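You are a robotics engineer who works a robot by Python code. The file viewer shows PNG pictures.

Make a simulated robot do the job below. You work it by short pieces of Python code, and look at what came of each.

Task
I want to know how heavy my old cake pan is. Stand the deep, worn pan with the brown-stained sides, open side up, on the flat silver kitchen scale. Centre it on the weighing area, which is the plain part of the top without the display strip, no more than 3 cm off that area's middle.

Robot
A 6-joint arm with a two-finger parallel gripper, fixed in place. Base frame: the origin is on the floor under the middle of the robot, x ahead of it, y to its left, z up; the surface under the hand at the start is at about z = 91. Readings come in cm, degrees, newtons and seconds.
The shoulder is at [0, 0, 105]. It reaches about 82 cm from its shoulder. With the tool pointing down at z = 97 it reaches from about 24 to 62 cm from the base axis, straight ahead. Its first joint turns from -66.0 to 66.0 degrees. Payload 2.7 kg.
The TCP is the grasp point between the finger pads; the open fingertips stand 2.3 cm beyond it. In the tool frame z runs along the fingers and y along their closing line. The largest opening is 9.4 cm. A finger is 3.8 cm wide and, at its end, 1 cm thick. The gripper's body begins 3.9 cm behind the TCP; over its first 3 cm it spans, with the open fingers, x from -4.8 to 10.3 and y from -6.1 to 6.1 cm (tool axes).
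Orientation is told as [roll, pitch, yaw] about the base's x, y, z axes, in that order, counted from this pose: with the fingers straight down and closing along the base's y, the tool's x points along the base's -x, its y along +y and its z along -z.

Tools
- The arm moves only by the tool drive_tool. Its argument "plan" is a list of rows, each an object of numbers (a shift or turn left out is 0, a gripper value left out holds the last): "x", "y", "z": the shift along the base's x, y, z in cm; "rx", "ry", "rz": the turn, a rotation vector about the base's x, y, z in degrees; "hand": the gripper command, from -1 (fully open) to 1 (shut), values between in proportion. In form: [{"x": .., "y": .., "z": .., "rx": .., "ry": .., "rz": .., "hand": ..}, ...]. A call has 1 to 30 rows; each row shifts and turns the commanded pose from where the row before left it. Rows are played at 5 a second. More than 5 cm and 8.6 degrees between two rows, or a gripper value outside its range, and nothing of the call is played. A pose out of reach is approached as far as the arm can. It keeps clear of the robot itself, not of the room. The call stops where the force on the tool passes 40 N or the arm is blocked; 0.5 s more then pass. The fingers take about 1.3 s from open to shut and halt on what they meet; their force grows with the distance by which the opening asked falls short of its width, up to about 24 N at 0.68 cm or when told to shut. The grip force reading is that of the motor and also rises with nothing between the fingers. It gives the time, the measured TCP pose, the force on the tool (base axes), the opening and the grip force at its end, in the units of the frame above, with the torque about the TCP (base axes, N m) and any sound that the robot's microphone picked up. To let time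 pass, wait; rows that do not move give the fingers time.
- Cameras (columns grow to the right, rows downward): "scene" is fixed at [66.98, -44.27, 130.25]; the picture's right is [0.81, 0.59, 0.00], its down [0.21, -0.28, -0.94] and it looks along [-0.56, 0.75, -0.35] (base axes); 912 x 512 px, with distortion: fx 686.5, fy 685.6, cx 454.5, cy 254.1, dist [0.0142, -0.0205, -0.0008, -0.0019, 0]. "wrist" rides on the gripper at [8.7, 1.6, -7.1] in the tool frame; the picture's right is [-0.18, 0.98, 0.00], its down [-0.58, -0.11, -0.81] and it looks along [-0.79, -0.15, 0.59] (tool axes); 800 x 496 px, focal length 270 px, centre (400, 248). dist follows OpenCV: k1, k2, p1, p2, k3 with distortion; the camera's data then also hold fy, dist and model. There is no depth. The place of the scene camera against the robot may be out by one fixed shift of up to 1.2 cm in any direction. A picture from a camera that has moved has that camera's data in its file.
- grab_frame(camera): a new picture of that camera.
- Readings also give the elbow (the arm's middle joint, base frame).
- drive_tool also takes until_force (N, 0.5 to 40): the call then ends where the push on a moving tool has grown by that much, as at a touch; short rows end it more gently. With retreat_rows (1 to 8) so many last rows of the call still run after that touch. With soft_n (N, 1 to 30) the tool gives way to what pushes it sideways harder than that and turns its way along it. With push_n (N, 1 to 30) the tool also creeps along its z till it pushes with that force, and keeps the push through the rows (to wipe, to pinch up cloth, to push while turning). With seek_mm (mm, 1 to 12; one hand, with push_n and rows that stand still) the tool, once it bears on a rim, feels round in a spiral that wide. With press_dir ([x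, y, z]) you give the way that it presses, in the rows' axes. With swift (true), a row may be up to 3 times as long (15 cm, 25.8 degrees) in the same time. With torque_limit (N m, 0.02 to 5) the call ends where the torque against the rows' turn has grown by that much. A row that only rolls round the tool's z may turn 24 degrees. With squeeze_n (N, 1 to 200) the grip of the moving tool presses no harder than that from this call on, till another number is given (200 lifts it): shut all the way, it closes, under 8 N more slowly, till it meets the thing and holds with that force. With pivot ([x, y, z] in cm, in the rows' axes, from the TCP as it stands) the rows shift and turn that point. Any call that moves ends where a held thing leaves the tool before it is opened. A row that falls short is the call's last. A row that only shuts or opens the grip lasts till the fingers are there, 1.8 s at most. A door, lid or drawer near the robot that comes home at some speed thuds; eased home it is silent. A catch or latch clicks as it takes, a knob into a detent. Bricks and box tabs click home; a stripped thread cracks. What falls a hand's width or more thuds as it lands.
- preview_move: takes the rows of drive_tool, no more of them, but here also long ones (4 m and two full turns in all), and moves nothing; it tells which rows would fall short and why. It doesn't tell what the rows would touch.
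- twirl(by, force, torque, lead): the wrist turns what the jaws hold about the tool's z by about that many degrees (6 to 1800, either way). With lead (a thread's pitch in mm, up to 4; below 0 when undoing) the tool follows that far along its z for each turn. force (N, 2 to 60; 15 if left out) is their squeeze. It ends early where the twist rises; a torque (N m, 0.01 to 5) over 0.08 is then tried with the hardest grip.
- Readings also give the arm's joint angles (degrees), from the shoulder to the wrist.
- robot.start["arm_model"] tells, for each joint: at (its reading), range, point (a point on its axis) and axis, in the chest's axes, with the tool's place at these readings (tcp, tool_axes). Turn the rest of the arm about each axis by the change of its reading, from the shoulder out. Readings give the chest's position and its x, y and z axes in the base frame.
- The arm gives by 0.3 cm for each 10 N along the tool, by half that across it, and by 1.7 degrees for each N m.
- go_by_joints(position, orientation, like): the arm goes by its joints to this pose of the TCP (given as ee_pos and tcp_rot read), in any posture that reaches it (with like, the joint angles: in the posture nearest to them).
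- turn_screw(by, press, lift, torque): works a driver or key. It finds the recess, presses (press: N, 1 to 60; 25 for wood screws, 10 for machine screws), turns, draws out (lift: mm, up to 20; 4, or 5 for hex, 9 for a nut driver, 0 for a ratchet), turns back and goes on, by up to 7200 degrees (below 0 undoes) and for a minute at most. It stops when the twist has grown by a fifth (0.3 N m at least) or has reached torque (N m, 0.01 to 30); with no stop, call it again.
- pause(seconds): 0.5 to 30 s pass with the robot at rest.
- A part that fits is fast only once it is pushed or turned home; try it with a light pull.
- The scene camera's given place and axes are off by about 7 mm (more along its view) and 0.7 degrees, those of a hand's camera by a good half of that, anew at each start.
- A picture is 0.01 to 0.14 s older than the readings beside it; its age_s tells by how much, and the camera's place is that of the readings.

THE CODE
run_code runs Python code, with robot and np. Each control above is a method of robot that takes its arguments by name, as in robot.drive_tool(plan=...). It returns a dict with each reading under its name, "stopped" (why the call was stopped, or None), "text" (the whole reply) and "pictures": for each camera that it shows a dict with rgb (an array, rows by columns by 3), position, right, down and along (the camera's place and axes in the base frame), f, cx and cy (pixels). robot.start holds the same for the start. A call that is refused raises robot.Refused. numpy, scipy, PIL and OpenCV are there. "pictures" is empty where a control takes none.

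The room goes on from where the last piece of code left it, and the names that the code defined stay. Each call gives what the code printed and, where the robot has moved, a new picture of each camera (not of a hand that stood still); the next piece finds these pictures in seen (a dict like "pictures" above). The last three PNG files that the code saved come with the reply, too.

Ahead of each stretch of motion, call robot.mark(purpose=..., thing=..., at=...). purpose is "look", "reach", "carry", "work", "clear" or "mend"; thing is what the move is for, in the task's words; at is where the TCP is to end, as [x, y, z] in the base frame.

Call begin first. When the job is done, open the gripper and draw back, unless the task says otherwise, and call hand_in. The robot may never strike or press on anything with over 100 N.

Request:
begin()

```text
The code runs in /workdir/runs/start0.
t: 0.0
ee_pos: [33.3, 34.5, 114.94]
tcp_rot: [0.0, 0.0, 0.1]
force: [-0.5, 0.0, -0.3]
torque: [0.02, -0.02, 0.02]
grip_width: 9.42
grip_force: 0.1
joint angles: [-51.8, 24.0, 0.0, 72.8, 0.0, 83.2, 51.8]
elbow: [9.54, 11.99, 132.96]
chest position: [0.07, -0.01, 104.97]
chest axes: [[1.0, 0.0, 0.0], [0.0, 1.0, 0.0], [0.0, 0.0, 1.0]]
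at 0 s; pictures: scene, wrist
```

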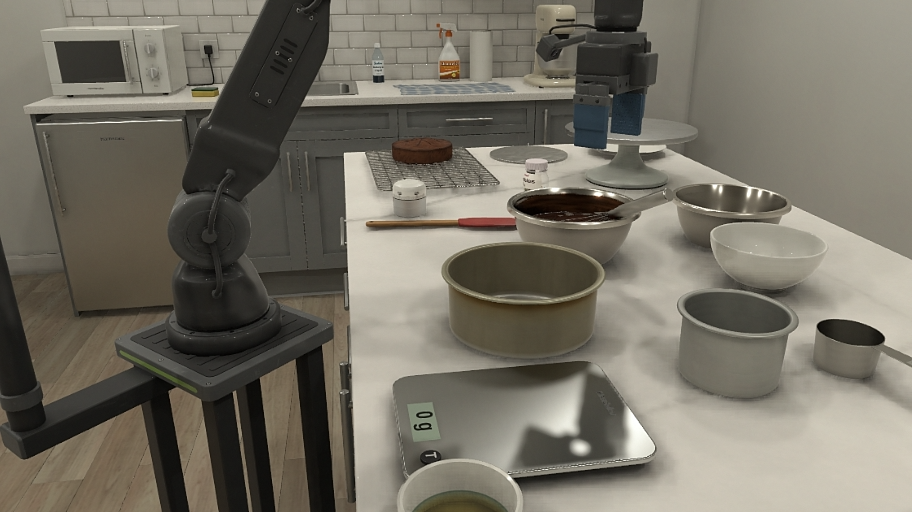

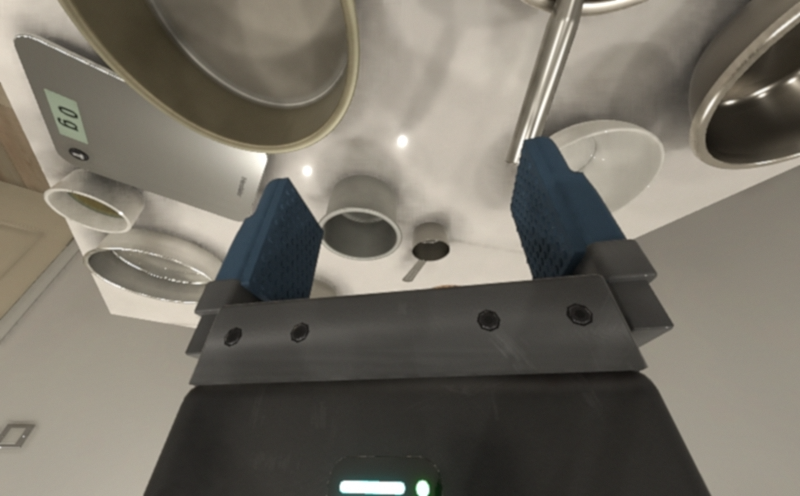

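```python
from PIL import Image
import cv2
s=robot.start
print(s.keys())
for k,v in s['pictures'].items():
    print(k,{a:b for a,b in v.items() if a!='rgb'})
print(s['arm_model'])
sc=s['pictures']['scene']; wr=s['pictures']['wrist']
def crop(p,box,k,name):
    im=Image.fromarray(np.asarray(p['rgb']).astype(np.uint8)).crop(box)
    im=im.resize((im.width*k,im.height*k),Image.BICUBIC); im.save(name)
crop(sc,(420,220,640,380),5,'a.png')
crop(sc,(370,340,680,512),4,'b.png')
crop(wr,(0,0,800,496),2,'c.png')
```

```text
dict_keys(['stopped', 'text', 't', 'ee_pos', 'tcp_rot', 'force', 'torque', 'grip_width', 'grip_force', 'joint angles', 'elbow', 'chest position', 'chest axes', 'pictures', 'arm_model'])
scene {'position': array([ 66.98, -44.27, 130.25]), 'right': array([0.8054, 0.5928, 0.    ]), 'down': array([ 0.207 , -0.2813, -0.937 ]), 'along': array([-0.5554,  0.7546, -0.3493]), 'f': 686.5, 'cx': 454.5, 'cy': 254.1, 'fy': 685.6, 'dist': array([ 0.0142, -0.0205, -0.0008, -0.0019,  0.    ]), 'model': 'radial', 'age_s': 0.084}
wrist {'position': array([ 24.62,  36.15, 122.05]), 'right': array([1.846e-01, 9.828e-01, 1.000e-04]), 'down': array([ 0.5825, -0.1095,  0.8054]), 'along': array([ 0.7916, -0.1486, -0.5927]), 'f': 270.4, 'cx': 400.0, 'cy': 248.0, 'age_s': 0.091}
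{'at': [-51.81, 24.01, 0.0, 72.76, 0.04, 83.2, 51.81], 'range': [[-64.0, 64.0], [-84.0, 118.0], [0.0, 0.0], [2.0, 147.0], [-164.0, 164.0], [-115.0, 115.0], [-172.0, 172.0]], 'point': [[0.0, 0.0, -11.7], [0.0, 0.0, 0.0], [2.41, 3.07, 8.77], [9.64, 12.26, 28.08], [16.13, 20.51, 29.68], [33.31, 34.49, 27.11], [33.31, 34.5, 20.61]], 'axis': [[0.0, 0.0, -1.0], [-0.786, 0.6182, 0.0], [0.0, 0.0, 0.0], [-0.786, 0.6182, 0.0], [0.6139, 0.7805, -0.1178], [-0.786, 0.6183, 0.0006], [-0.0002, 0.0008, -1.0]], 'slides': [False, False, False, False, False, False, False], 'tcp': [33.31, 34.51, 9.91], 'tool_axes': [[-1.0, 0.0, 0.0002], [0.0, 1.0, 0.0008], [-0.0002, 0.0008, -1.0]]}
at 0 s; pictures: a.png, b.png, c.png
```

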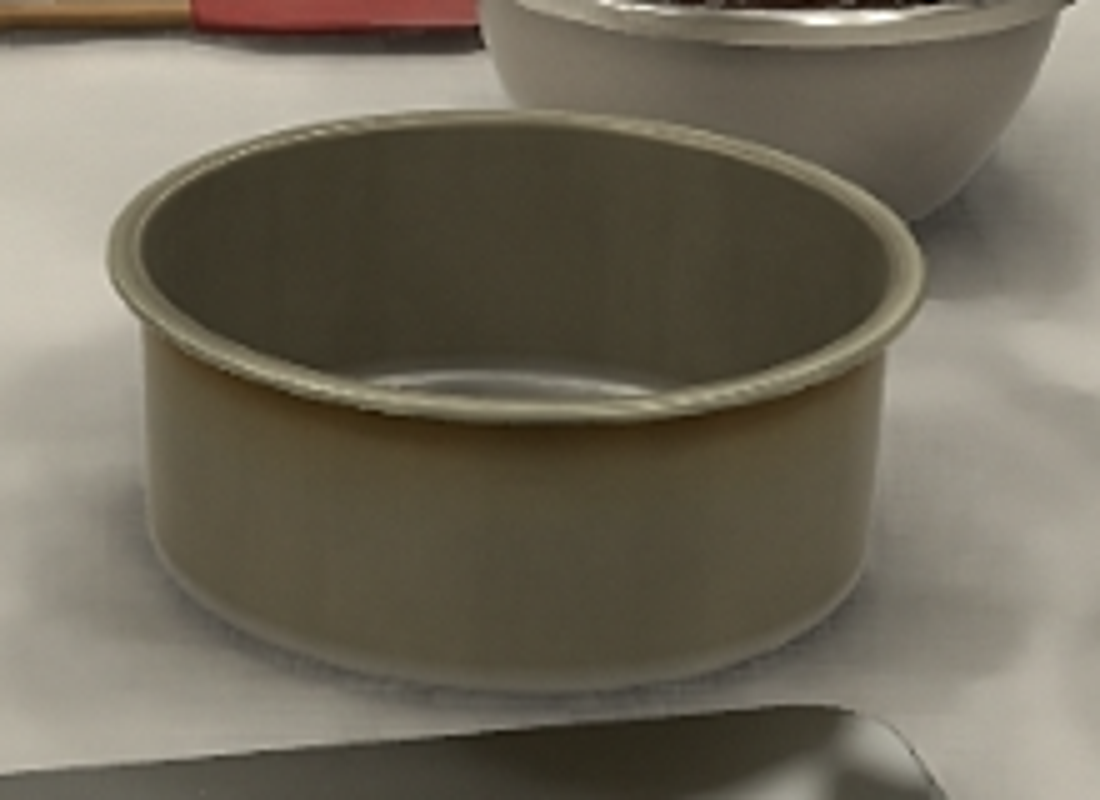

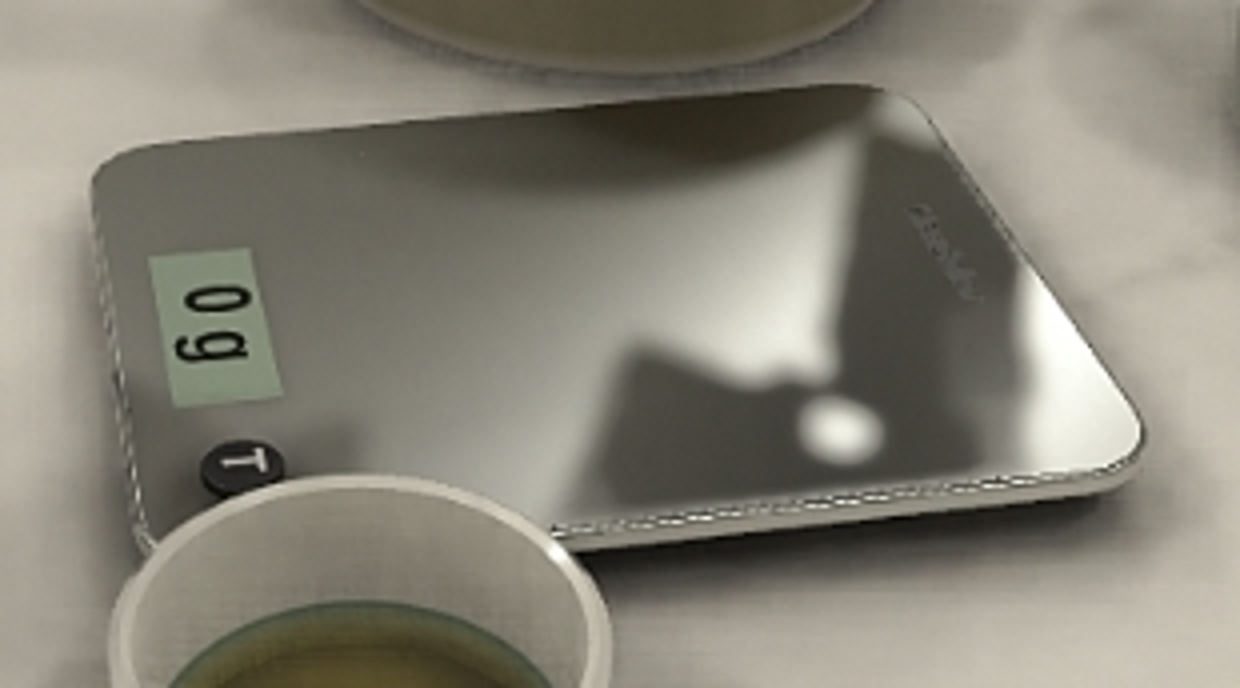

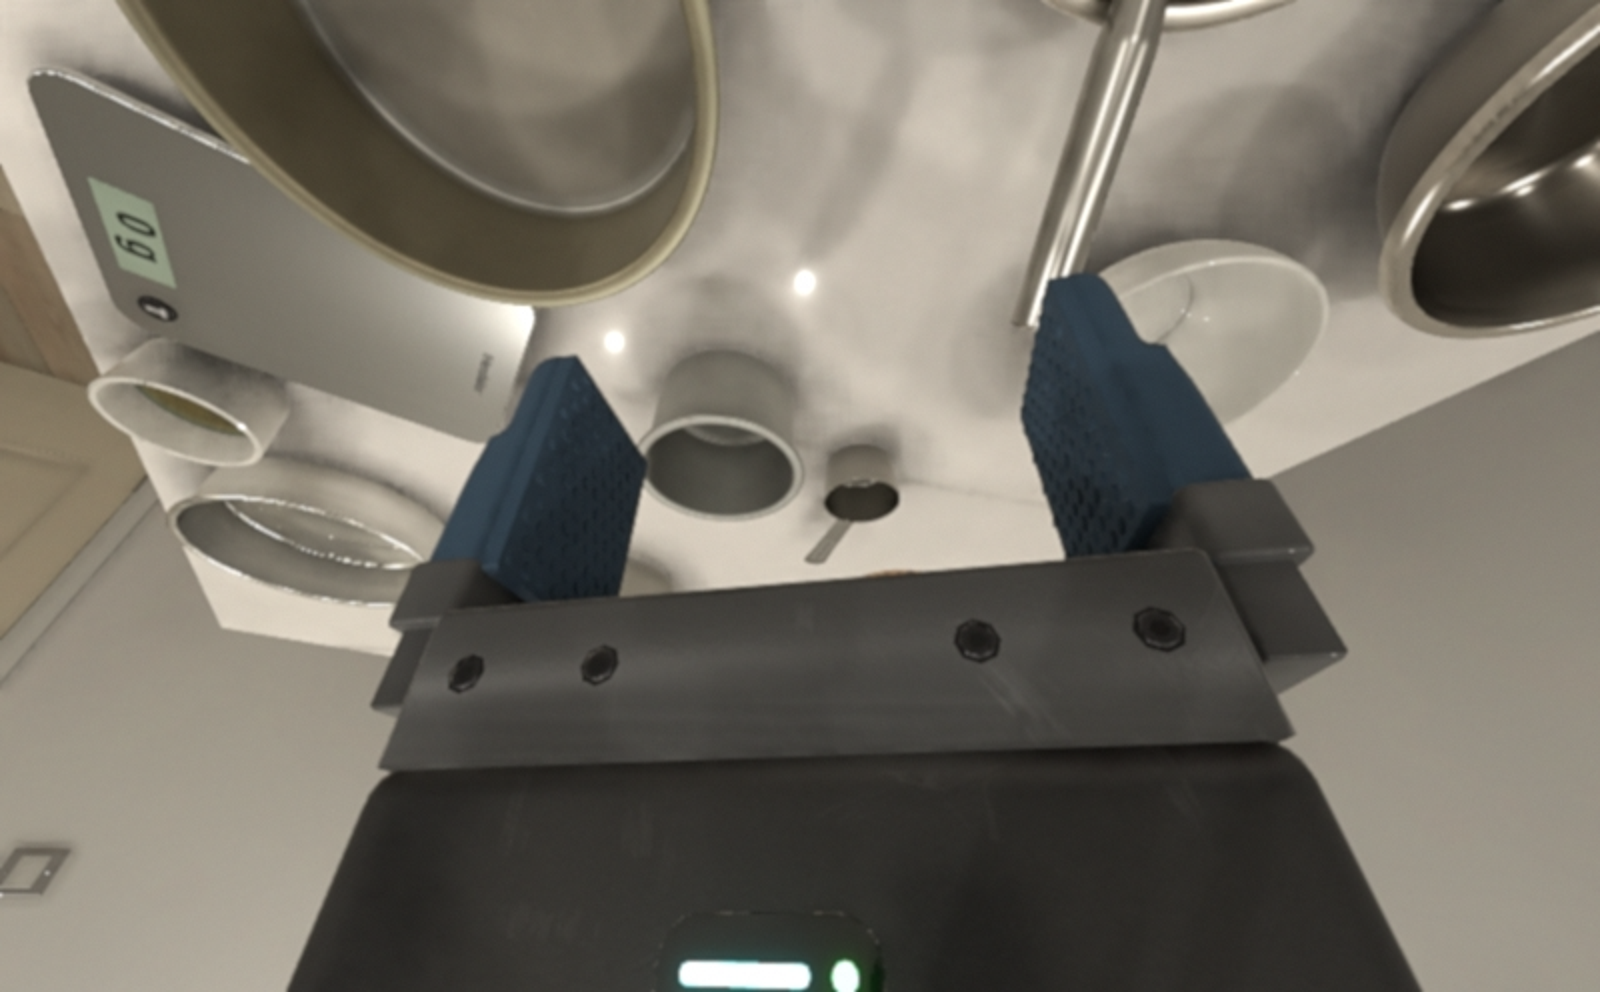

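```python
from scipy.optimize import least_squares
from scipy.spatial.transform import Rotation as Rot
def ray(p,u,v):
    if 'dist' in p:
        K=np.array([[p['f'],0,p['cx']],[0,p['fy'],p['cy']],[0,0,1]])
        x,y=cv2.undistortPoints(np.array([[[u,v]]],float),K,np.array(p['dist'],float))[0,0]
    else:
        x,y=(u-p['cx'])/p['f'],(v-p['cy'])/p['f']
    d=x*np.array(p['right'])+y*np.array(p['down'])+np.array(p['along'])
    return np.array(p['position']),d/np.linalg.norm(d)
def onz(p,u,v,z):
    o,d=ray(p,u,v); return o+d*(z-o[2])/d[2]
def proj(p,X):
    X=np.atleast_2d(X)-np.array(p['position'])
    c=np.stack([X@p['right'],X@p['down'],X@p['along']],1)
    if 'dist' in p:
        K=np.array([[p['f'],0,p['cx']],[0,p['fy'],p['cy']],[0,0,1]])
        return cv2.projectPoints(c,np.zeros(3),np.zeros(3),K,np.array(p['dist'],float))[0][:,0]
    return np.stack([c[:,0]/c[:,2]*p['f']+p['cx'],c[:,1]/c[:,2]*p['f']+p['cy']],1)
def tri(obs):
    A=np.zeros((3,3));b=np.zeros(3);R=[ray(*o) for o in obs]
    for o,d in R:
        M=np.eye(3)-np.outer(d,d);A+=M;b+=M@o
    X=np.linalg.solve(A,b)
    return X,[np.linalg.norm(np.cross(X-o,d)) for o,d in R]
def A_(x,y): return (420+x/5-.5,220+y/5-.5)
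def B_(x,y): return (370+x/4-.5,340+y/4-.5)
def C_(x,y): return (x/2-.5,y/2-.5)
# display corners, T button
for nm,b,c in [('d1',(149,257),(89,177)),('d2',(249,248),(152,202)),('d3',(284,396),(176,288)),('d4',(175,408),(121,266)),('T',(242,466),(157,309))]:
    print(nm,tri([(sc,*B_(*b)),(wr,*C_(*c))]))
rimS=[A_(*q) for q in [(106,260),(125,208),(200,160),(300,127),(400,112),(500,108),(600,113),(700,130),(800,162),(880,205),(927,272),(900,325),(800,385),(700,411),(600,423),(500,423),(400,415),(300,392),(200,356),(130,308)]]
rimW=[C_(*q) for q in [(118,0),(160,65),(215,130),(280,188),(350,238),(430,280),(500,302),(550,306),(600,298),(650,272),(690,225),(712,165),(719,100),(710,0)]]
for z in [97,98,99,100,101]:
    out=[]
    for p,pts in ((sc,rimS),(wr,rimW)):
        P=np.array([onz(p,*q,z) for q in pts])
        r=least_squares(lambda c:np.hypot(P[:,0]-c[0],P[:,1]-c[1])-c[2],[30,15,10])
        out.append((r.x.round(2),np.std(r.fun).round(3)))
    print(z,out)
botS=[A_(*q) for q in [(155,555),(200,605),(280,650),(400,680),(530,692),(650,682),(760,650),(830,607),(865,560)]]
for z in [90.5,91,91.5]:
    P=np.array([onz(sc,*q,z) for q in botS])
    r=least_squares(lambda c:np.hypot(P[:,0]-c[0],P[:,1]-c[1])-c[2],[30,15,10]);print(z,r.x)
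```

```text
d1 (array([29.80249293, -0.97258362, 93.4745948 ]), [np.float64(0.3478856018551157), np.float64(0.3478856018551127)])
d2 (array([31.39409611,  0.80058526, 93.4637367 ]), [np.float64(0.2764278698862422), np.float64(0.2764278698862293)])
d3 (array([35.62341261, -3.37542342, 93.41754857]), [np.float64(0.2373877061406508), np.float64(0.2373877061406551)])
d4 (array([33.93455673, -5.08358029, 93.34068978]), [np.float64(0.2772800655293607), np.float64(0.2772800655293694)])
T (array([36.50735483, -5.96818041, 93.49662955]), [np.float64(0.2591719615444558), np.float64(0.2591719615444567)])
97 [(array([24.58, 28.28, 10.85]), np.float64(0.205)), (array([28.56, 21.64, 10.44]), np.float64(0.057))]
98 [(array([25.85, 26.1 , 10.53]), np.float64(0.199)), (array([28.4 , 22.22, 10.02]), np.float64(0.054))]
99 [(array([27.13, 23.91, 10.2 ]), np.float64(0.193)), (array([28.25, 22.8 ,  9.6 ]), np.float64(0.052))]
100 [(array([28.4 , 21.73,  9.87]), np.float64(0.187)), (array([28.09, 23.38,  9.19]), np.float64(0.05))]
101 [(array([29.68, 19.55,  9.55]), np.float64(0.181)), (array([27.93, 23.96,  8.77]), np.float64(0.048))]
90.5 [ 104235.71954099 -143623.04128305  177461.24704613]
91 [ 45384.26374365 -62498.59655252  77237.20961777]
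91.5 [26.89285046 24.1494826   9.0838648 ]
at 0 s; pictures: none, as the robot has not moved
```

```python
from PIL import ImageDraw
def overlay(p,box,k,name,sets):
    im=Image.fromarray(np.asarray(p['rgb']).astype(np.uint8)).crop(box)
    im=im.resize((im.width*k,im.height*k),Image.BICUBIC); d=ImageDraw.Draw(im)
    for X,col in sets:
        for u,v in proj(p,np.array(X,float)):
            x=(u+.5-box[0])*k;y=(v+.5-box[1])*k
            d.ellipse([x-2,y-2,x+2,y+2],fill=col)
    im.save(name)
def circ(x,y,z,r,n=72):
    t=np.linspace(0,2*np.pi,n,endpoint=False);return np.stack([x+r*np.cos(t),y+r*np.sin(t),z+0*t],1)
overlay(sc,(420,220,640,380),5,'a.png',[(circ(27.6,23.05,99.4,10.07),'red'),(circ(27.6,23.05,91.2,9.1),'blue')])
t=np.array([33.3,34.5,114.94])
F=[t+[a,b,c] for a in(-1.9,1.9) for b in (-4.71,-5.71,4.71,5.71) for c in (-2.3,)]
overlay(sc,(520,0,700,170),6,'b.png',[(F,'red'),([t,wr['position']],'yellow')])
P=np.array([onz(sc,*q,99.4) for q in rimS]);print(np.c_[P,np.hypot(P[:,0]-27.6,P[:,1]-23.05)].round(2))
```

```text
[[20.15 16.55 99.4   9.89]
 [18.41 19.61 99.4   9.81]
 [17.88 23.54 99.4   9.74]
 [18.53 27.19 99.4   9.97]
 [20.02 29.79 99.4  10.14]
 [22.03 31.67 99.4  10.26]
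 [24.42 32.92 99.4  10.37]
 [27.25 33.31 99.4  10.26]
 [30.52 32.65 99.4  10.03]
 [33.56 31.01 99.4   9.94]
 [36.42 27.56 99.4   9.91]
 [37.31 24.19 99.4   9.77]
 [37.   19.75 99.4   9.96]
 [35.88 17.21 99.4  10.13]
 [34.44 15.37 99.4  10.28]
 [32.71 14.1  99.4  10.31]
 [30.75 13.17 99.4  10.37]
 [28.31 12.9  99.4  10.18]
 [25.38 13.2  99.4  10.1 ]
 [22.42 14.5  99.4   9.99]]
at 0 s; pictures: a.png, b.png
```

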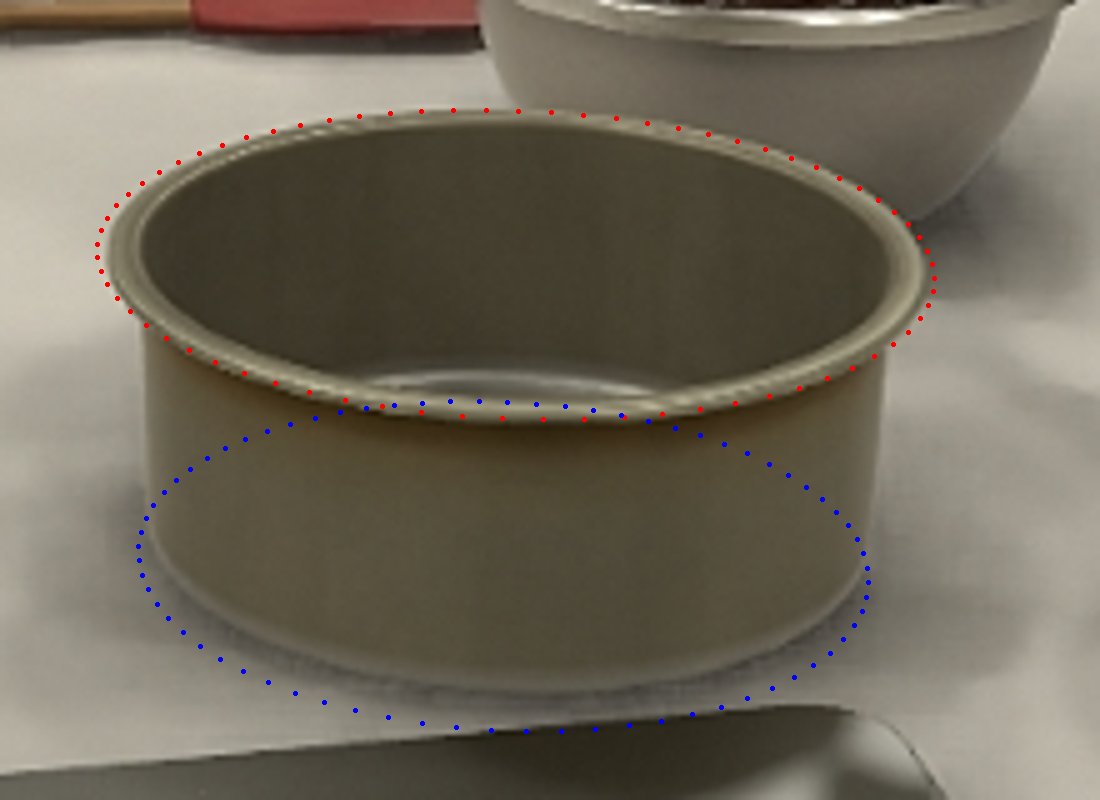

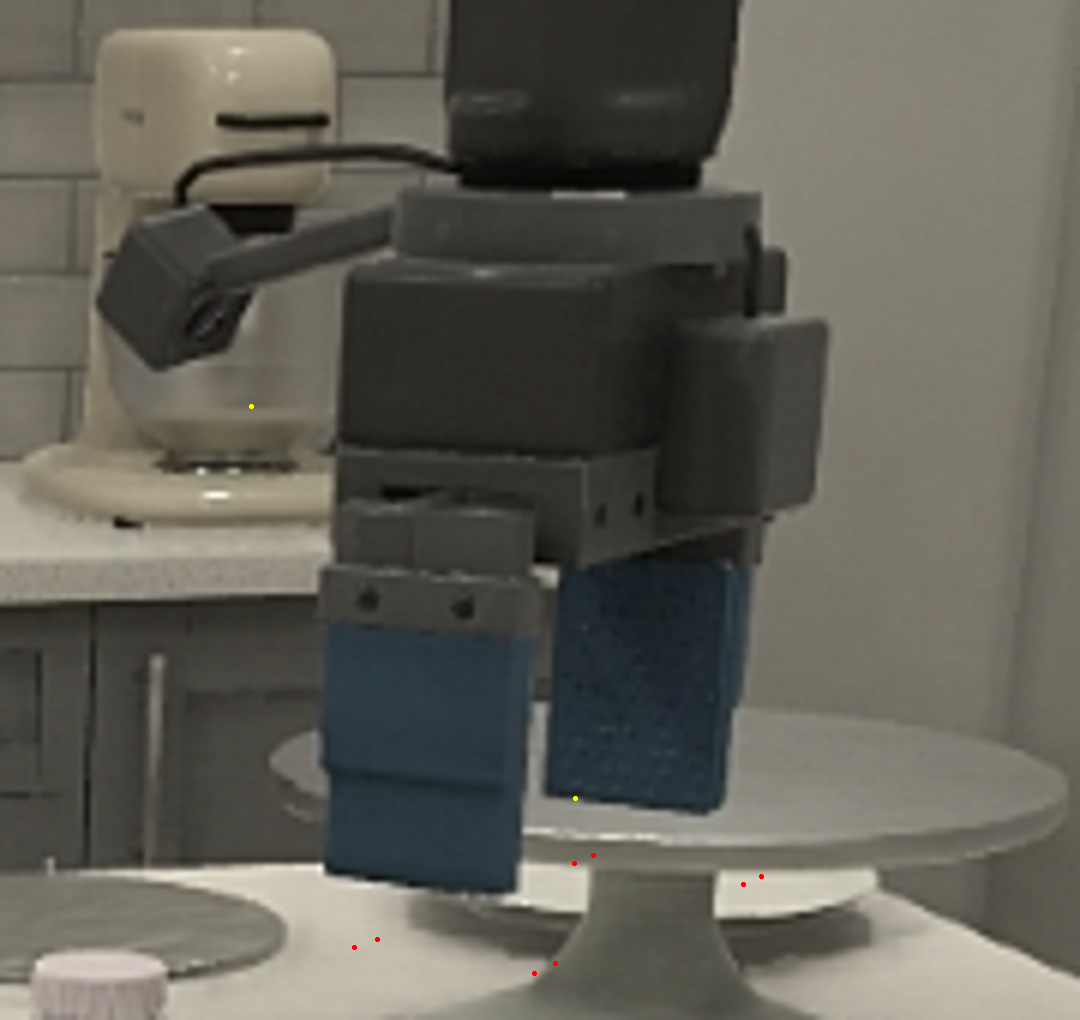

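```python
def G_(x,y): return (520+x/6-.5,y/6-.5)
def adj(p,d,Rt=np.eye(3)):
    q=dict(p);R=Rot.from_rotvec(Rt@np.radians(d[3:6])).as_matrix()
    q['position']=np.array(p['position'])+Rt@np.array(d[:3])
    for k in('right','down','along'): q[k]=R@np.array(p[k])
    return q
t0=np.array([33.3,34.5,114.94])
fS=[((-1.9,-5.71,-2.3),G_(325,875)),((1.9,-5.71,-2.3),G_(508,893)),((-1.9,4.71,-2.3),G_(546,796)),((1.9,4.71,-2.3),G_(710,814))]
fW=[((-1.9,4.71,-2.3),C_(1049,280)),((-1.9,5.71,-2.3),C_(1098,273)),((1.9,4.71,-2.3),C_(1021,410)),((-1.9,-4.71,-2.3),C_(576,355)),((-1.9,-5.71,-2.3),C_(540,361)),((1.9,-4.71,-2.3),C_(646,461))]
for X,uv in fW: print(proj(wr,t0+X).round(1),np.round(uv,1))
pairs=[((149,257),(89,177)),((249,248),(152,202)),((284,396),(176,288)),((175,408),(121,266)),((242,466),(157,309))]
def raycirc(p,uv,c,z,r):
    o,d=ray(p,*uv)
    P=o+d*(z-o[2])/d[2]; a0=np.arctan2(P[1]-c[1],P[0]-c[0])
    a=a0+np.linspace(-.3,.3,241); Q=np.stack([c[0]+r*np.cos(a),c[1]+r*np.sin(a),z+0*a],1)
    D=np.linalg.norm(np.cross(Q-o,d),axis=1)**2; i=np.clip(D.argmin(),1,239)
    m=D[i]-(D[i+1]-D[i-1])**2/(8*(D[i+1]-2*D[i]+D[i-1])+1e-12)
    return np.sqrt(max(m,0))*np.sign(np.hypot(*(P[:2]-c))-r)
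def res(v):
    S=adj(sc,v[:6]);W=adj(wr,v[6:12]);c=v[12:14];z,r,tb,zs,rb=v[14:19]
    o=list(v[:3]/.7)+list(v[3:6]/.6)+list(v[6:9]/.3)+list(v[9:12]/.35)+[(tb-.3)/.1]
    for X,uv in fS:o+=list((proj(S,t0+X)[0]-uv)/1.0)
    for X,uv in fW:o+=list((proj(W,t0+X)[0]-uv)/3.)
    for b,cc in pairs:o+=list((onz(S,*B_(*b),zs)-onz(W,*C_(*cc),zs))[:2]/.15)
    for uv in rimS:o.append((raycirc(S,uv,c,z,r)-tb)/.06)
    for uv in rimW:o.append((raycirc(W,uv,c,z,r)-tb)/.06)
    for uv in botS:o.append((raycirc(S,uv,c,v[19]+.5,rb-.5)-.5)/.1)
    o.append((v[19]-91)/.4)
    return np.array(o)
v0=np.r_[np.zeros(12),28,23,99,9.5,.3,93,9,91]
r=least_squares(res,v0);v=r.x
print(v.round(2),r.cost)
print(np.sqrt(np.diag(np.linalg.inv(r.jac.T@r.jac))).round(2))
S=adj(sc,v[:6]);W=adj(wr,v[6:12]);zs=v[17]
edges={'far':[(160,144),(400,122),(600,104),(820,85)],'right':[(930,120),(1020,250),(1125,400)],'near':[(560,530),(800,502),(1080,472)],'left':[(95,200),(120,350),(143,500)]}
for k,e in edges.items(): print(k,[onz(S,*B_(*q),zs)[:2].round(2) for q in e])
for b,cc in pairs: print(onz(S,*B_(*b),zs).round(2),onz(W,*C_(*cc),zs).round(2))
```

```text
[[509.8 145.8]] [524.  139.5]
[[537.  141.5]] [548.5 136. ]
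[[499.4 212.9]] [510.  204.5]
[[286.3 181.3]] [287.5 177. ]
[[265.6 184.6]] [269.5 180. ]
[[322.  234.9]] [322.5 230. ]
[ 5.100e-01 -2.600e-01 -9.600e-01 -4.100e-01  2.900e-01 -3.100e-01
  3.200e-01 -3.400e-01 -1.100e-01  7.000e-02  4.000e-02 -1.100e-01
  2.861e+01  2.224e+01  9.838e+01  9.570e+00  1.900e-01  9.275e+01
  8.950e+00  9.105e+01] 18.56541779720025
[0.43 0.53 0.39 0.23 0.19 0.25 0.09 0.07 0.09 0.23 0.23 0.24 0.09 0.12
 0.12 0.1  0.06 0.17 0.12 0.17]
far [array([27.17,  2.5 ]), array([31.58,  6.97]), array([35.36, 10.77]), array([39.63, 15.01])]
right [array([42.8, 15. ]), array([47.15, 10.59]), array([51.4 ,  6.32])]
near [array([43.63, -4.59]), array([47.21, -0.94]), array([51.56,  3.36])]
left [array([27.56, -0.51]), array([32.19, -4.99]), array([36.04, -8.79])]
[30.29 -1.69 92.75] [30.4  -1.7  92.75]
[ 3.201e+01 -1.000e-02  9.275e+01] [3.197e+01 3.000e-02 9.275e+01]
[36.27 -4.23 92.75] [36.22 -4.2  92.75]
[34.58 -5.95 92.75] [34.49 -5.76 92.75]
[37.03 -6.7  92.75] [37.15 -6.92 92.75]
at 0 s; pictures: none, as the robot has not moved
```

```python
u=np.array([1,1,0])/2**.5;w=np.array([-1,1,0])/2**.5
mid=32.3*u-25.75*w+[0,0,zs];print(mid)
def fitc(p,pts,z):
    P=np.array([onz(p,*q,z) for q in pts])
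    return least_squares(lambda c:np.hypot(P[:,0]-c[0],P[:,1]-c[1])-c[2],[*P[:,:2].mean(0),8]).x
for z in (97,98,99,100,101):
    print(z,'bowl',fitc(S,[(507,204),(641,208),(572,187),(577,228),(530,192),(615,193),(530,221),(620,223)],z).round(1),onz(W,*C_(1185,28),z).round(1),onz(W,*C_(1045,0),z).round(1),onz(W,*C_(1295,0),z).round(1),'small',fitc(S,[(677,305),(798,319),(730,288),(745,336)],z).round(1))
print('handle end',tri([(S,668,195),(W,*C_(1040,326))]))
crop(sc,(480,150,720,290),5,'a.png')
overlay(S,(370,220,820,512),3,'b.png',[(circ(28.61,22.24,98.4,9.76),'red'),(circ(*mid,8.95),'blue'),([mid],'blue')])
overlay(W,(0,0,400,260),3,'c.png',[(circ(28.61,22.24,98.4,9.76),'red'),(circ(28.61,22.24,98.4,9.1),'yellow'),(circ(28.61,22.24,91.6,8.8),'green'),(circ(*mid,8.95),'blue'),([mid],'blue')])
```

```text
[41.04754865  4.63154942 92.75321618]
97 bowl [19.5 54.2 11.1] [33.  48.3 97. ] [31.3 43.2 97. ] [32.9 51.7 97. ] small [52.2 28.2  6.2]
98 bowl [21.  51.1 10.8] [32.7 47.8 98. ] [31.  42.9 98. ] [32.6 51.1 98. ] small [52.6 26.   6. ]
99 bowl [22.5 48.1 10.4] [32.4 47.3 99. ] [30.8 42.6 99. ] [32.3 50.5 99. ] small [53.1 23.7  5.8]
100 bowl [23.9 45.  10.1] [ 32.   46.8 100. ] [ 30.5  42.3 100. ] [ 31.9  49.8 100. ] small [53.6 21.5  5.6]
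101 bowl [25.4 41.9  9.8] [ 31.7  46.3 101. ] [ 30.3  42.  101. ] [ 31.6  49.2 101. ] small [54.1 19.2  5.4]
handle end (array([ 38.83971661,  42.25340093, 104.69582403]), [np.float64(0.10088970921278223), np.float64(0.10088970921276637)])
at 0 s; pictures: a.png, b.png, c.png
```

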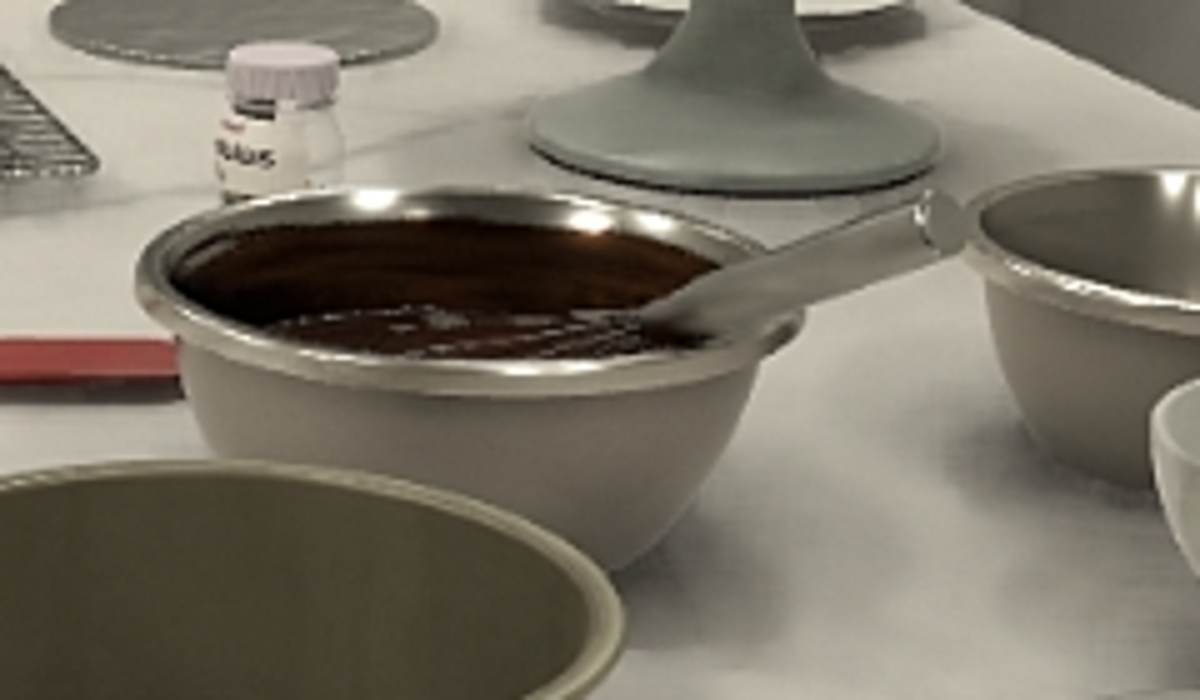

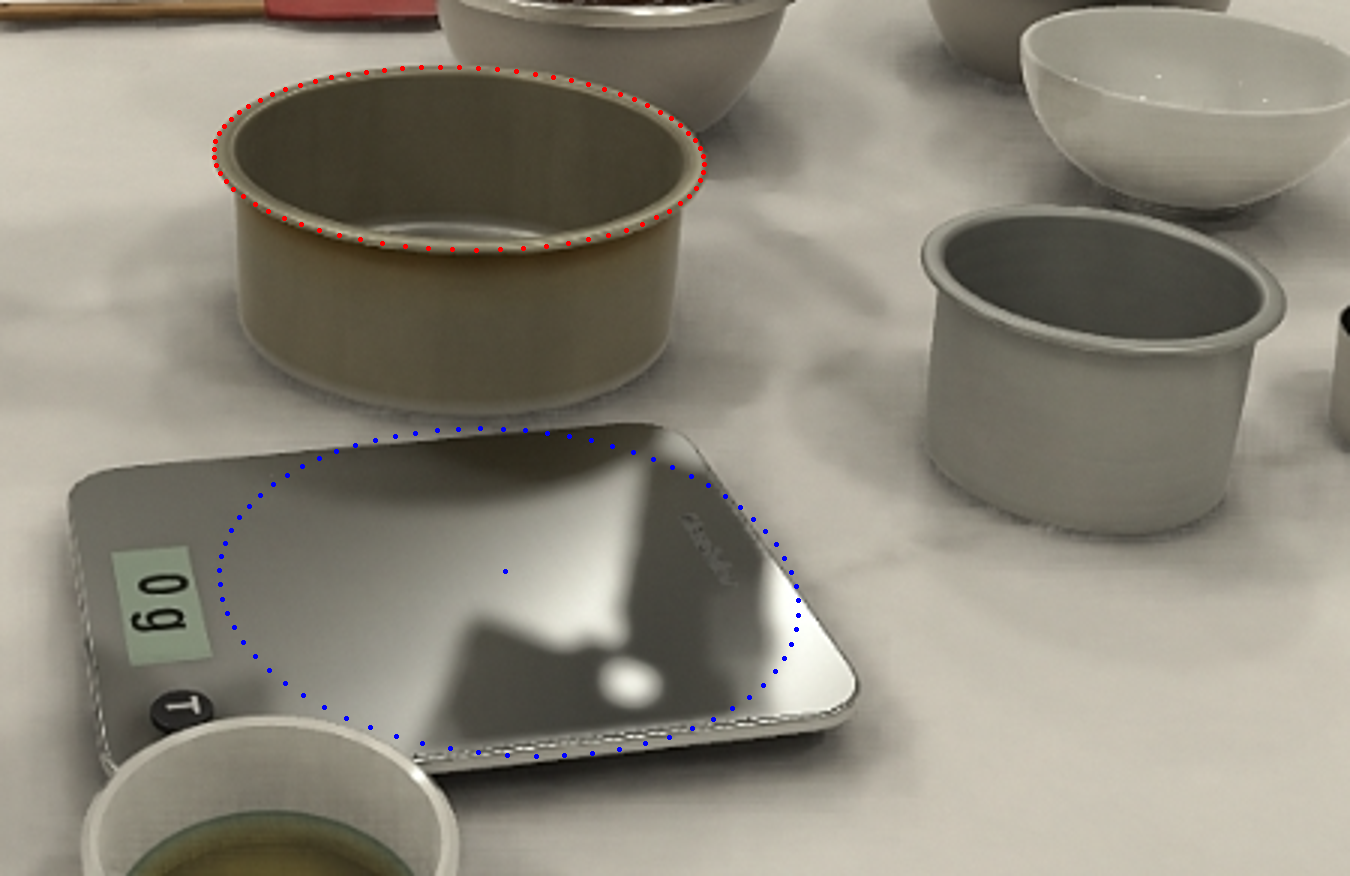

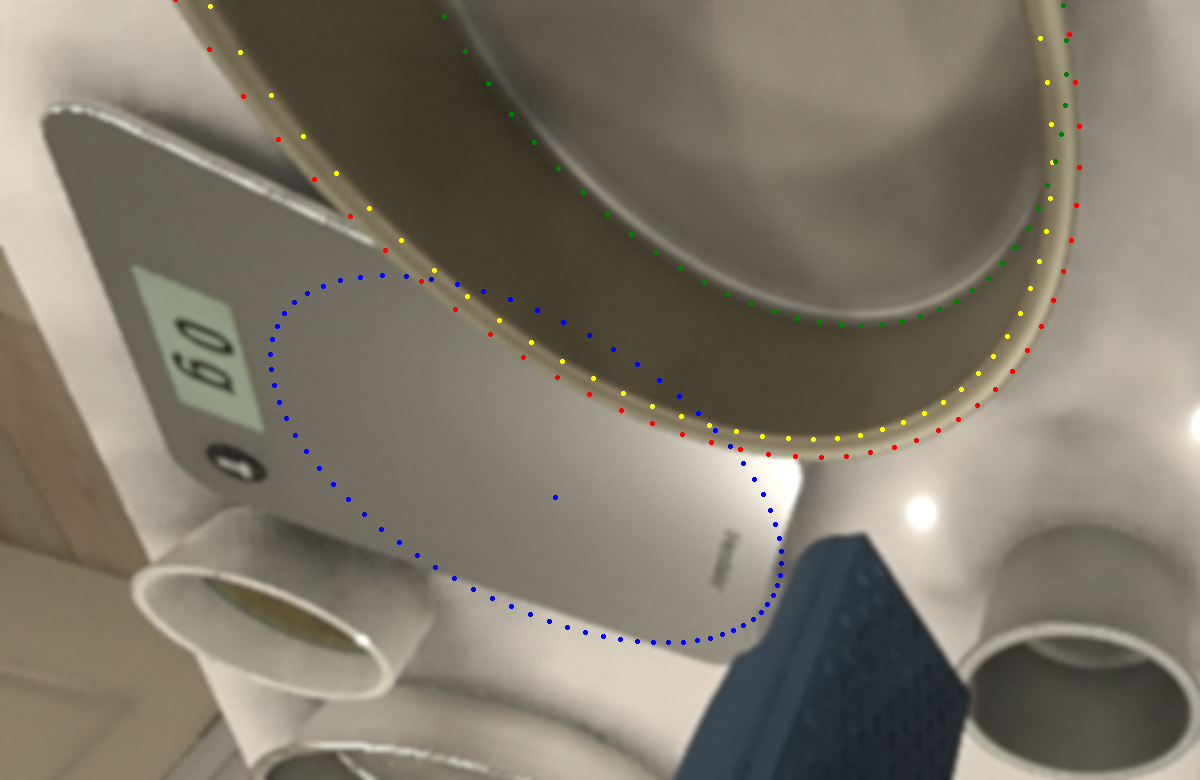

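```python
def rows_from(P,hand=None,rot=None):
    P=np.array(P,float);D=np.diff(P,axis=0);R=[]
    for i,d in enumerate(D):
        row=dict(x=float(d[0]),y=float(d[1]),z=float(d[2]))
        if hand is not None: row['hand']=float(hand[i])
        if rot is not None: row.update(rx=float(rot[i][0]),ry=float(rot[i][1]),rz=float(rot[i][2]))
        R.append(row)
    return R
def bez(ctrl,n):
    from math import comb
    ctrl=np.array(ctrl,float);m=len(ctrl)-1
    t=np.linspace(0,1,n+1);t=t*t*(3-2*t)
    return sum(comb(m,i)*((1-t)**(m-i)*t**i)[:,None]*ctrl[i] for i in range(m+1))
robot.mark(purpose='reach',thing='the deep, worn pan with the brown-stained sides',at=[28.6,31.5,96.6])
P=bez([t0,[29.5,32,112],[28.6,31.5,108],[28.6,31.5,103]],8)
o=robot.drive_tool(plan=rows_from(P,hand=[-.7,-.4,-.1,.1,.1,.1,.1,.1]))
print(o['text'])
```

```text
t: 2.0
ee_pos: [28.76, 31.53, 102.99]
tcp_rot: [0.1, -0.1, 0.1]
force: [0.1, -0.1, 0.1]
torque: [-0.02, 0.0, -0.02]
grip_width: 4.25
grip_force: 0.0
joint angles: [-54.3, 19.5, 0.0, 101.3, 0.0, 59.1, 54.3]
elbow: [7.77, 10.89, 134.28]
joints allow a turn about the tool's z of: [110.0, -220.0]
chest position: [0.07, -0.01, 104.97]
chest axes: [[1.0, 0.0, 0.0], [0.0, 1.0, 0.0], [0.0, 0.0, 1.0]]
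at 2 s; pictures: scene, wrist
```

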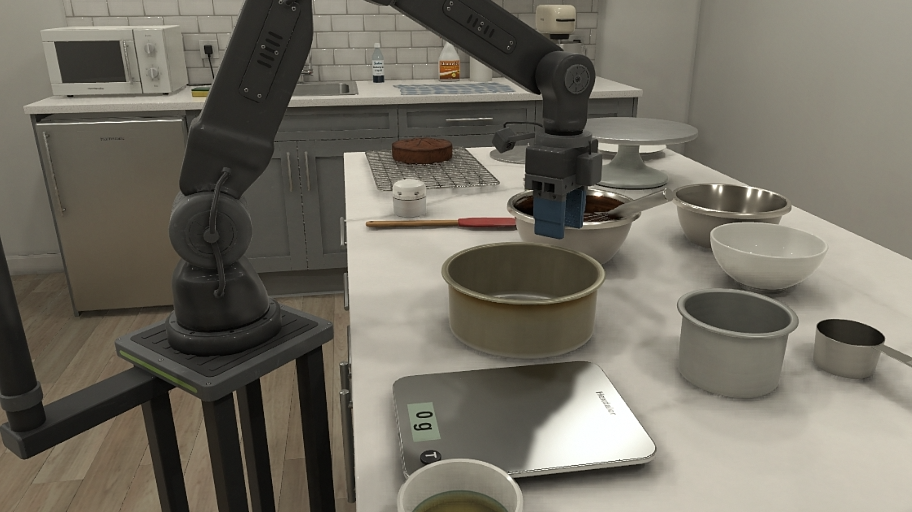

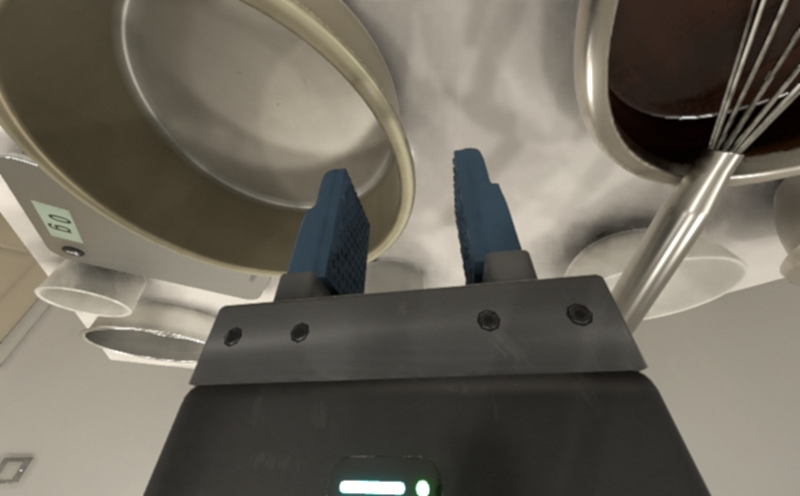

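```python
w1=seen['wrist'];W1=adj(w1,v[6:12]);s1=seen['scene'];S1=adj(s1,v[:6]);t1=np.array(o['ee_pos'])
overlay(W1,(0,0,520,320),3,'a.png',[(circ(28.61,22.24,98.4,9.76),'red'),(circ(28.61,22.24,98.4,9.0),'yellow'),([[28.6,31.5,98.5]],'blue')])
F=[t1+[a,b,-2.3] for a in(-1.9,1.9) for b in (-2.12,-3.12,2.12,3.12)]
overlay(S1,(480,130,640,290),6,'b.png',[(F,'red')])
```

```text
at 2 s; pictures: a.png, b.png
```

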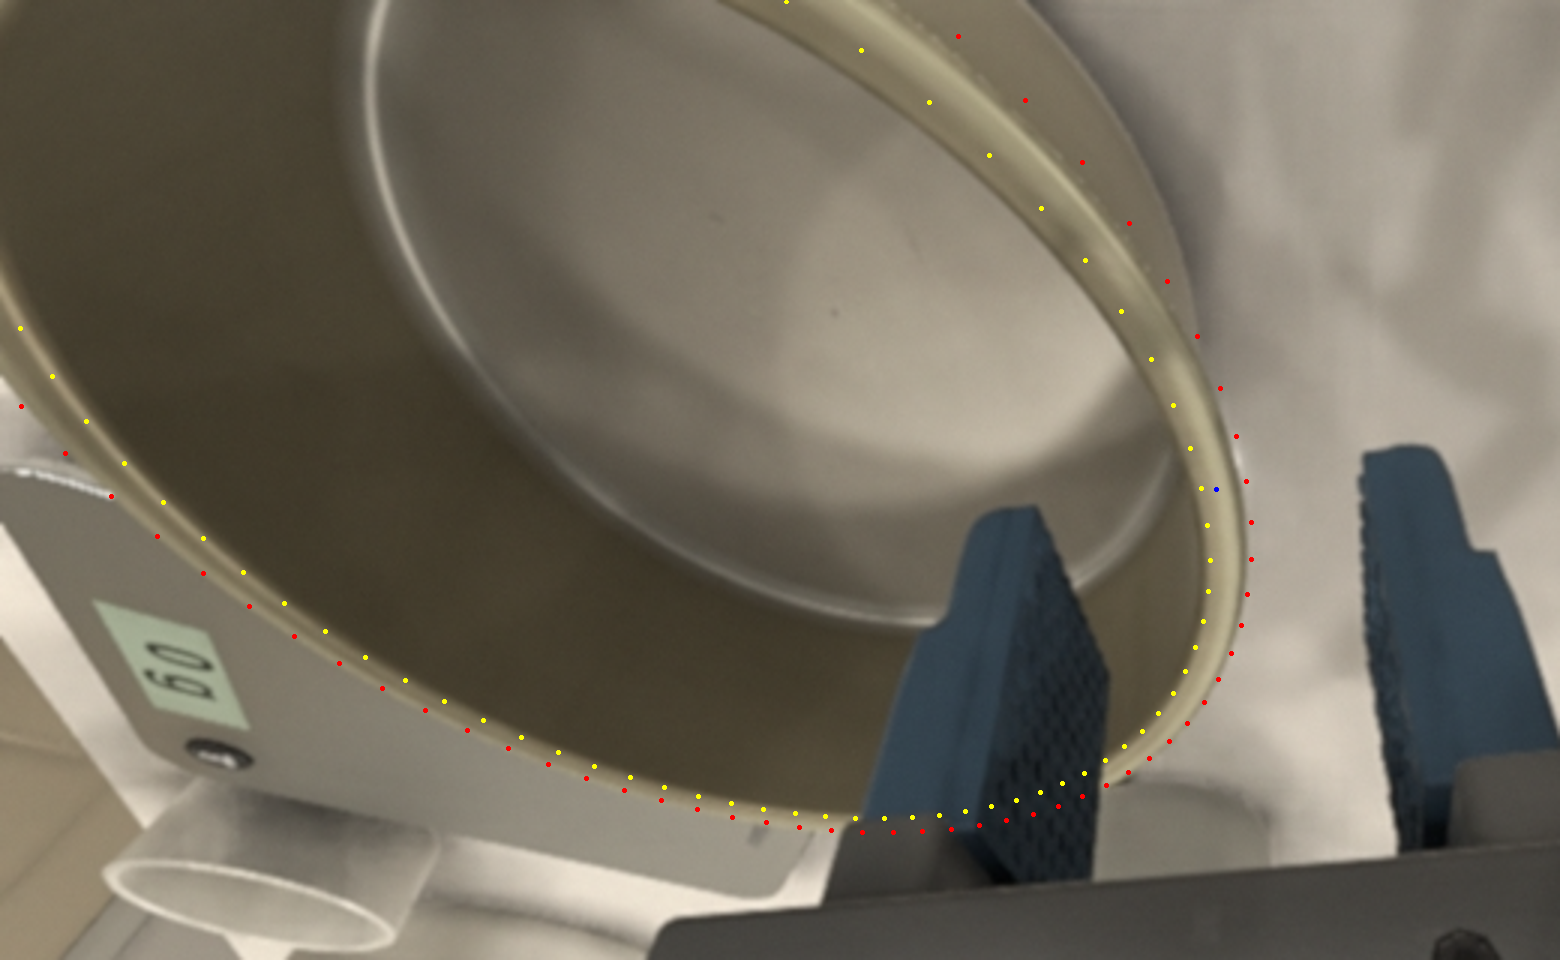

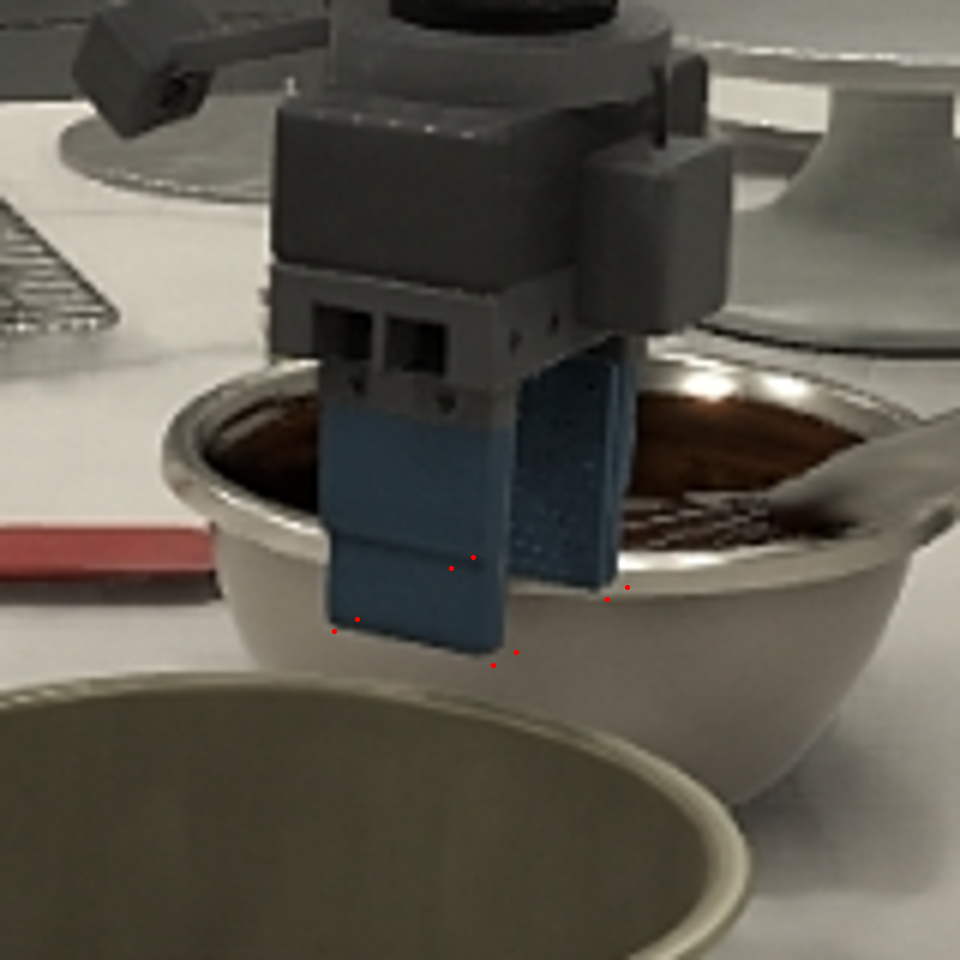

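```python
robot.mark(purpose='reach',thing='the deep, worn pan with the brown-stained sides',at=[28.6,31.5,96.5])
P=bez([[28.6,31.5,103],[28.6,31.5,96.5]],5)
o=robot.drive_tool(plan=rows_from(P)+[{'hand':1}])
print(o['text'])
```

```text
t: 4.3
ee_pos: [28.55, 31.49, 96.6]
tcp_rot: [-0.6, 0.0, 0.2]
force: [0.9, 0.7, 1.6]
torque: [-0.4, 0.0, 0.15]
grip_width: 1.3
grip_force: 24.0
joint angles: [-54.6, 25.5, 0.0, 105.7, -0.5, 49.3, 54.7]
elbow: [9.6, 13.73, 132.69]
joints allow a turn about the tool's z of: [110.0, -220.0]
chest position: [0.07, -0.01, 104.97]
chest axes: [[1.0, 0.0, 0.0], [0.0, 1.0, 0.0], [0.0, 0.0, 1.0]]
at 4 s; pictures: scene, wrist
```

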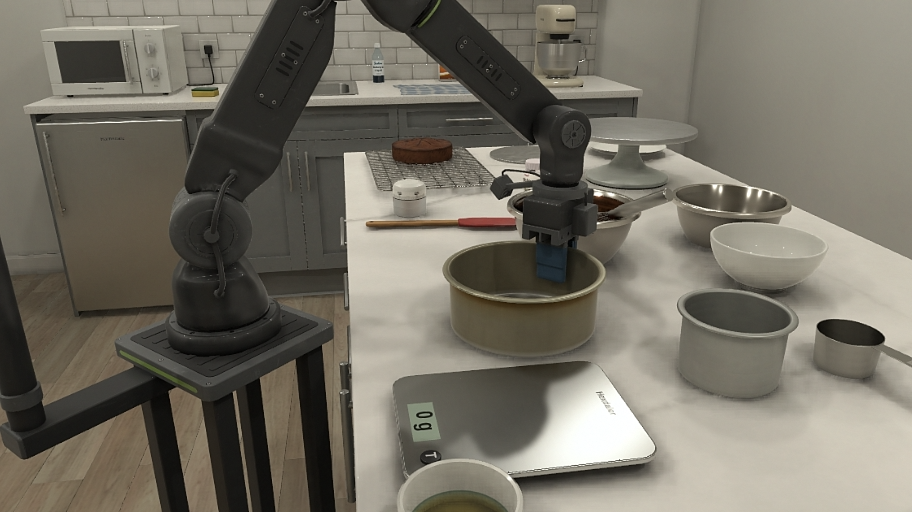

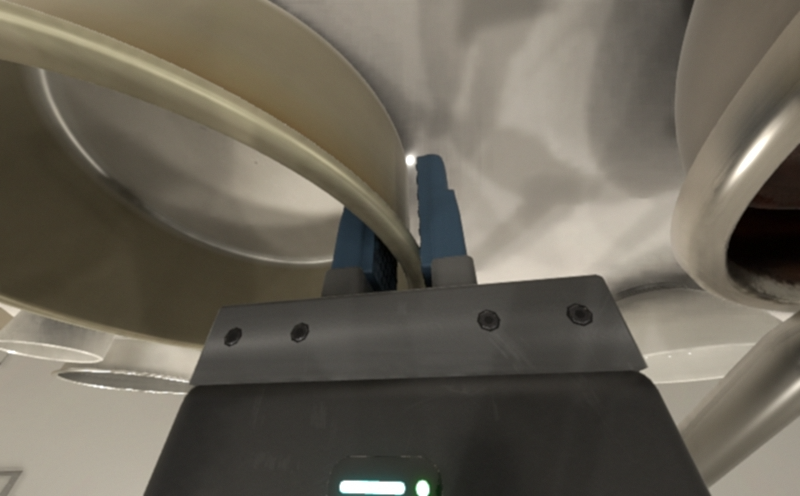

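```python
robot.mark(purpose='carry',thing='the deep, worn pan, onto the flat silver kitchen scale',at=[41.05,13.9,98.3])
P=bez([[28.6,31.5,96.5],[28.6,31.5,101.5],[29.6,30.1,103.5]],7)
o=robot.drive_tool(plan=rows_from(P))
print(o['text'])
cmd=P[-1]
t2=np.array(o['ee_pos']);W2=adj(seen['wrist'],v[6:12]);S2=adj(seen['scene'],v[:6])
c=t2+[0,-9.25,1.85]
overlay(S2,(400,130,660,400),4,'a.png',[(circ(*c,9.76),'red'),(circ(*(c-[0,0,7.1]),8.85),'blue')])
```

```text
t: 6.0
ee_pos: [29.67, 30.12, 103.43]
tcp_rot: [0.1, 0.0, -0.1]
force: [0.0, 0.1, -2.2]
torque: [0.17, 0.0, 0.0]
grip_width: 1.26
grip_force: 23.7
joint angles: [-52.0, 18.8, 0.0, 101.5, 0.1, 59.6, 52.0]
elbow: [8.1, 9.93, 134.43]
joints allow a turn about the tool's z of: [120.0, -220.0]
chest position: [0.07, -0.01, 104.97]
chest axes: [[1.0, 0.0, 0.0], [0.0, 1.0, 0.0], [0.0, 0.0, 1.0]]
at 6 s; pictures: scene, wrist, a.png
```

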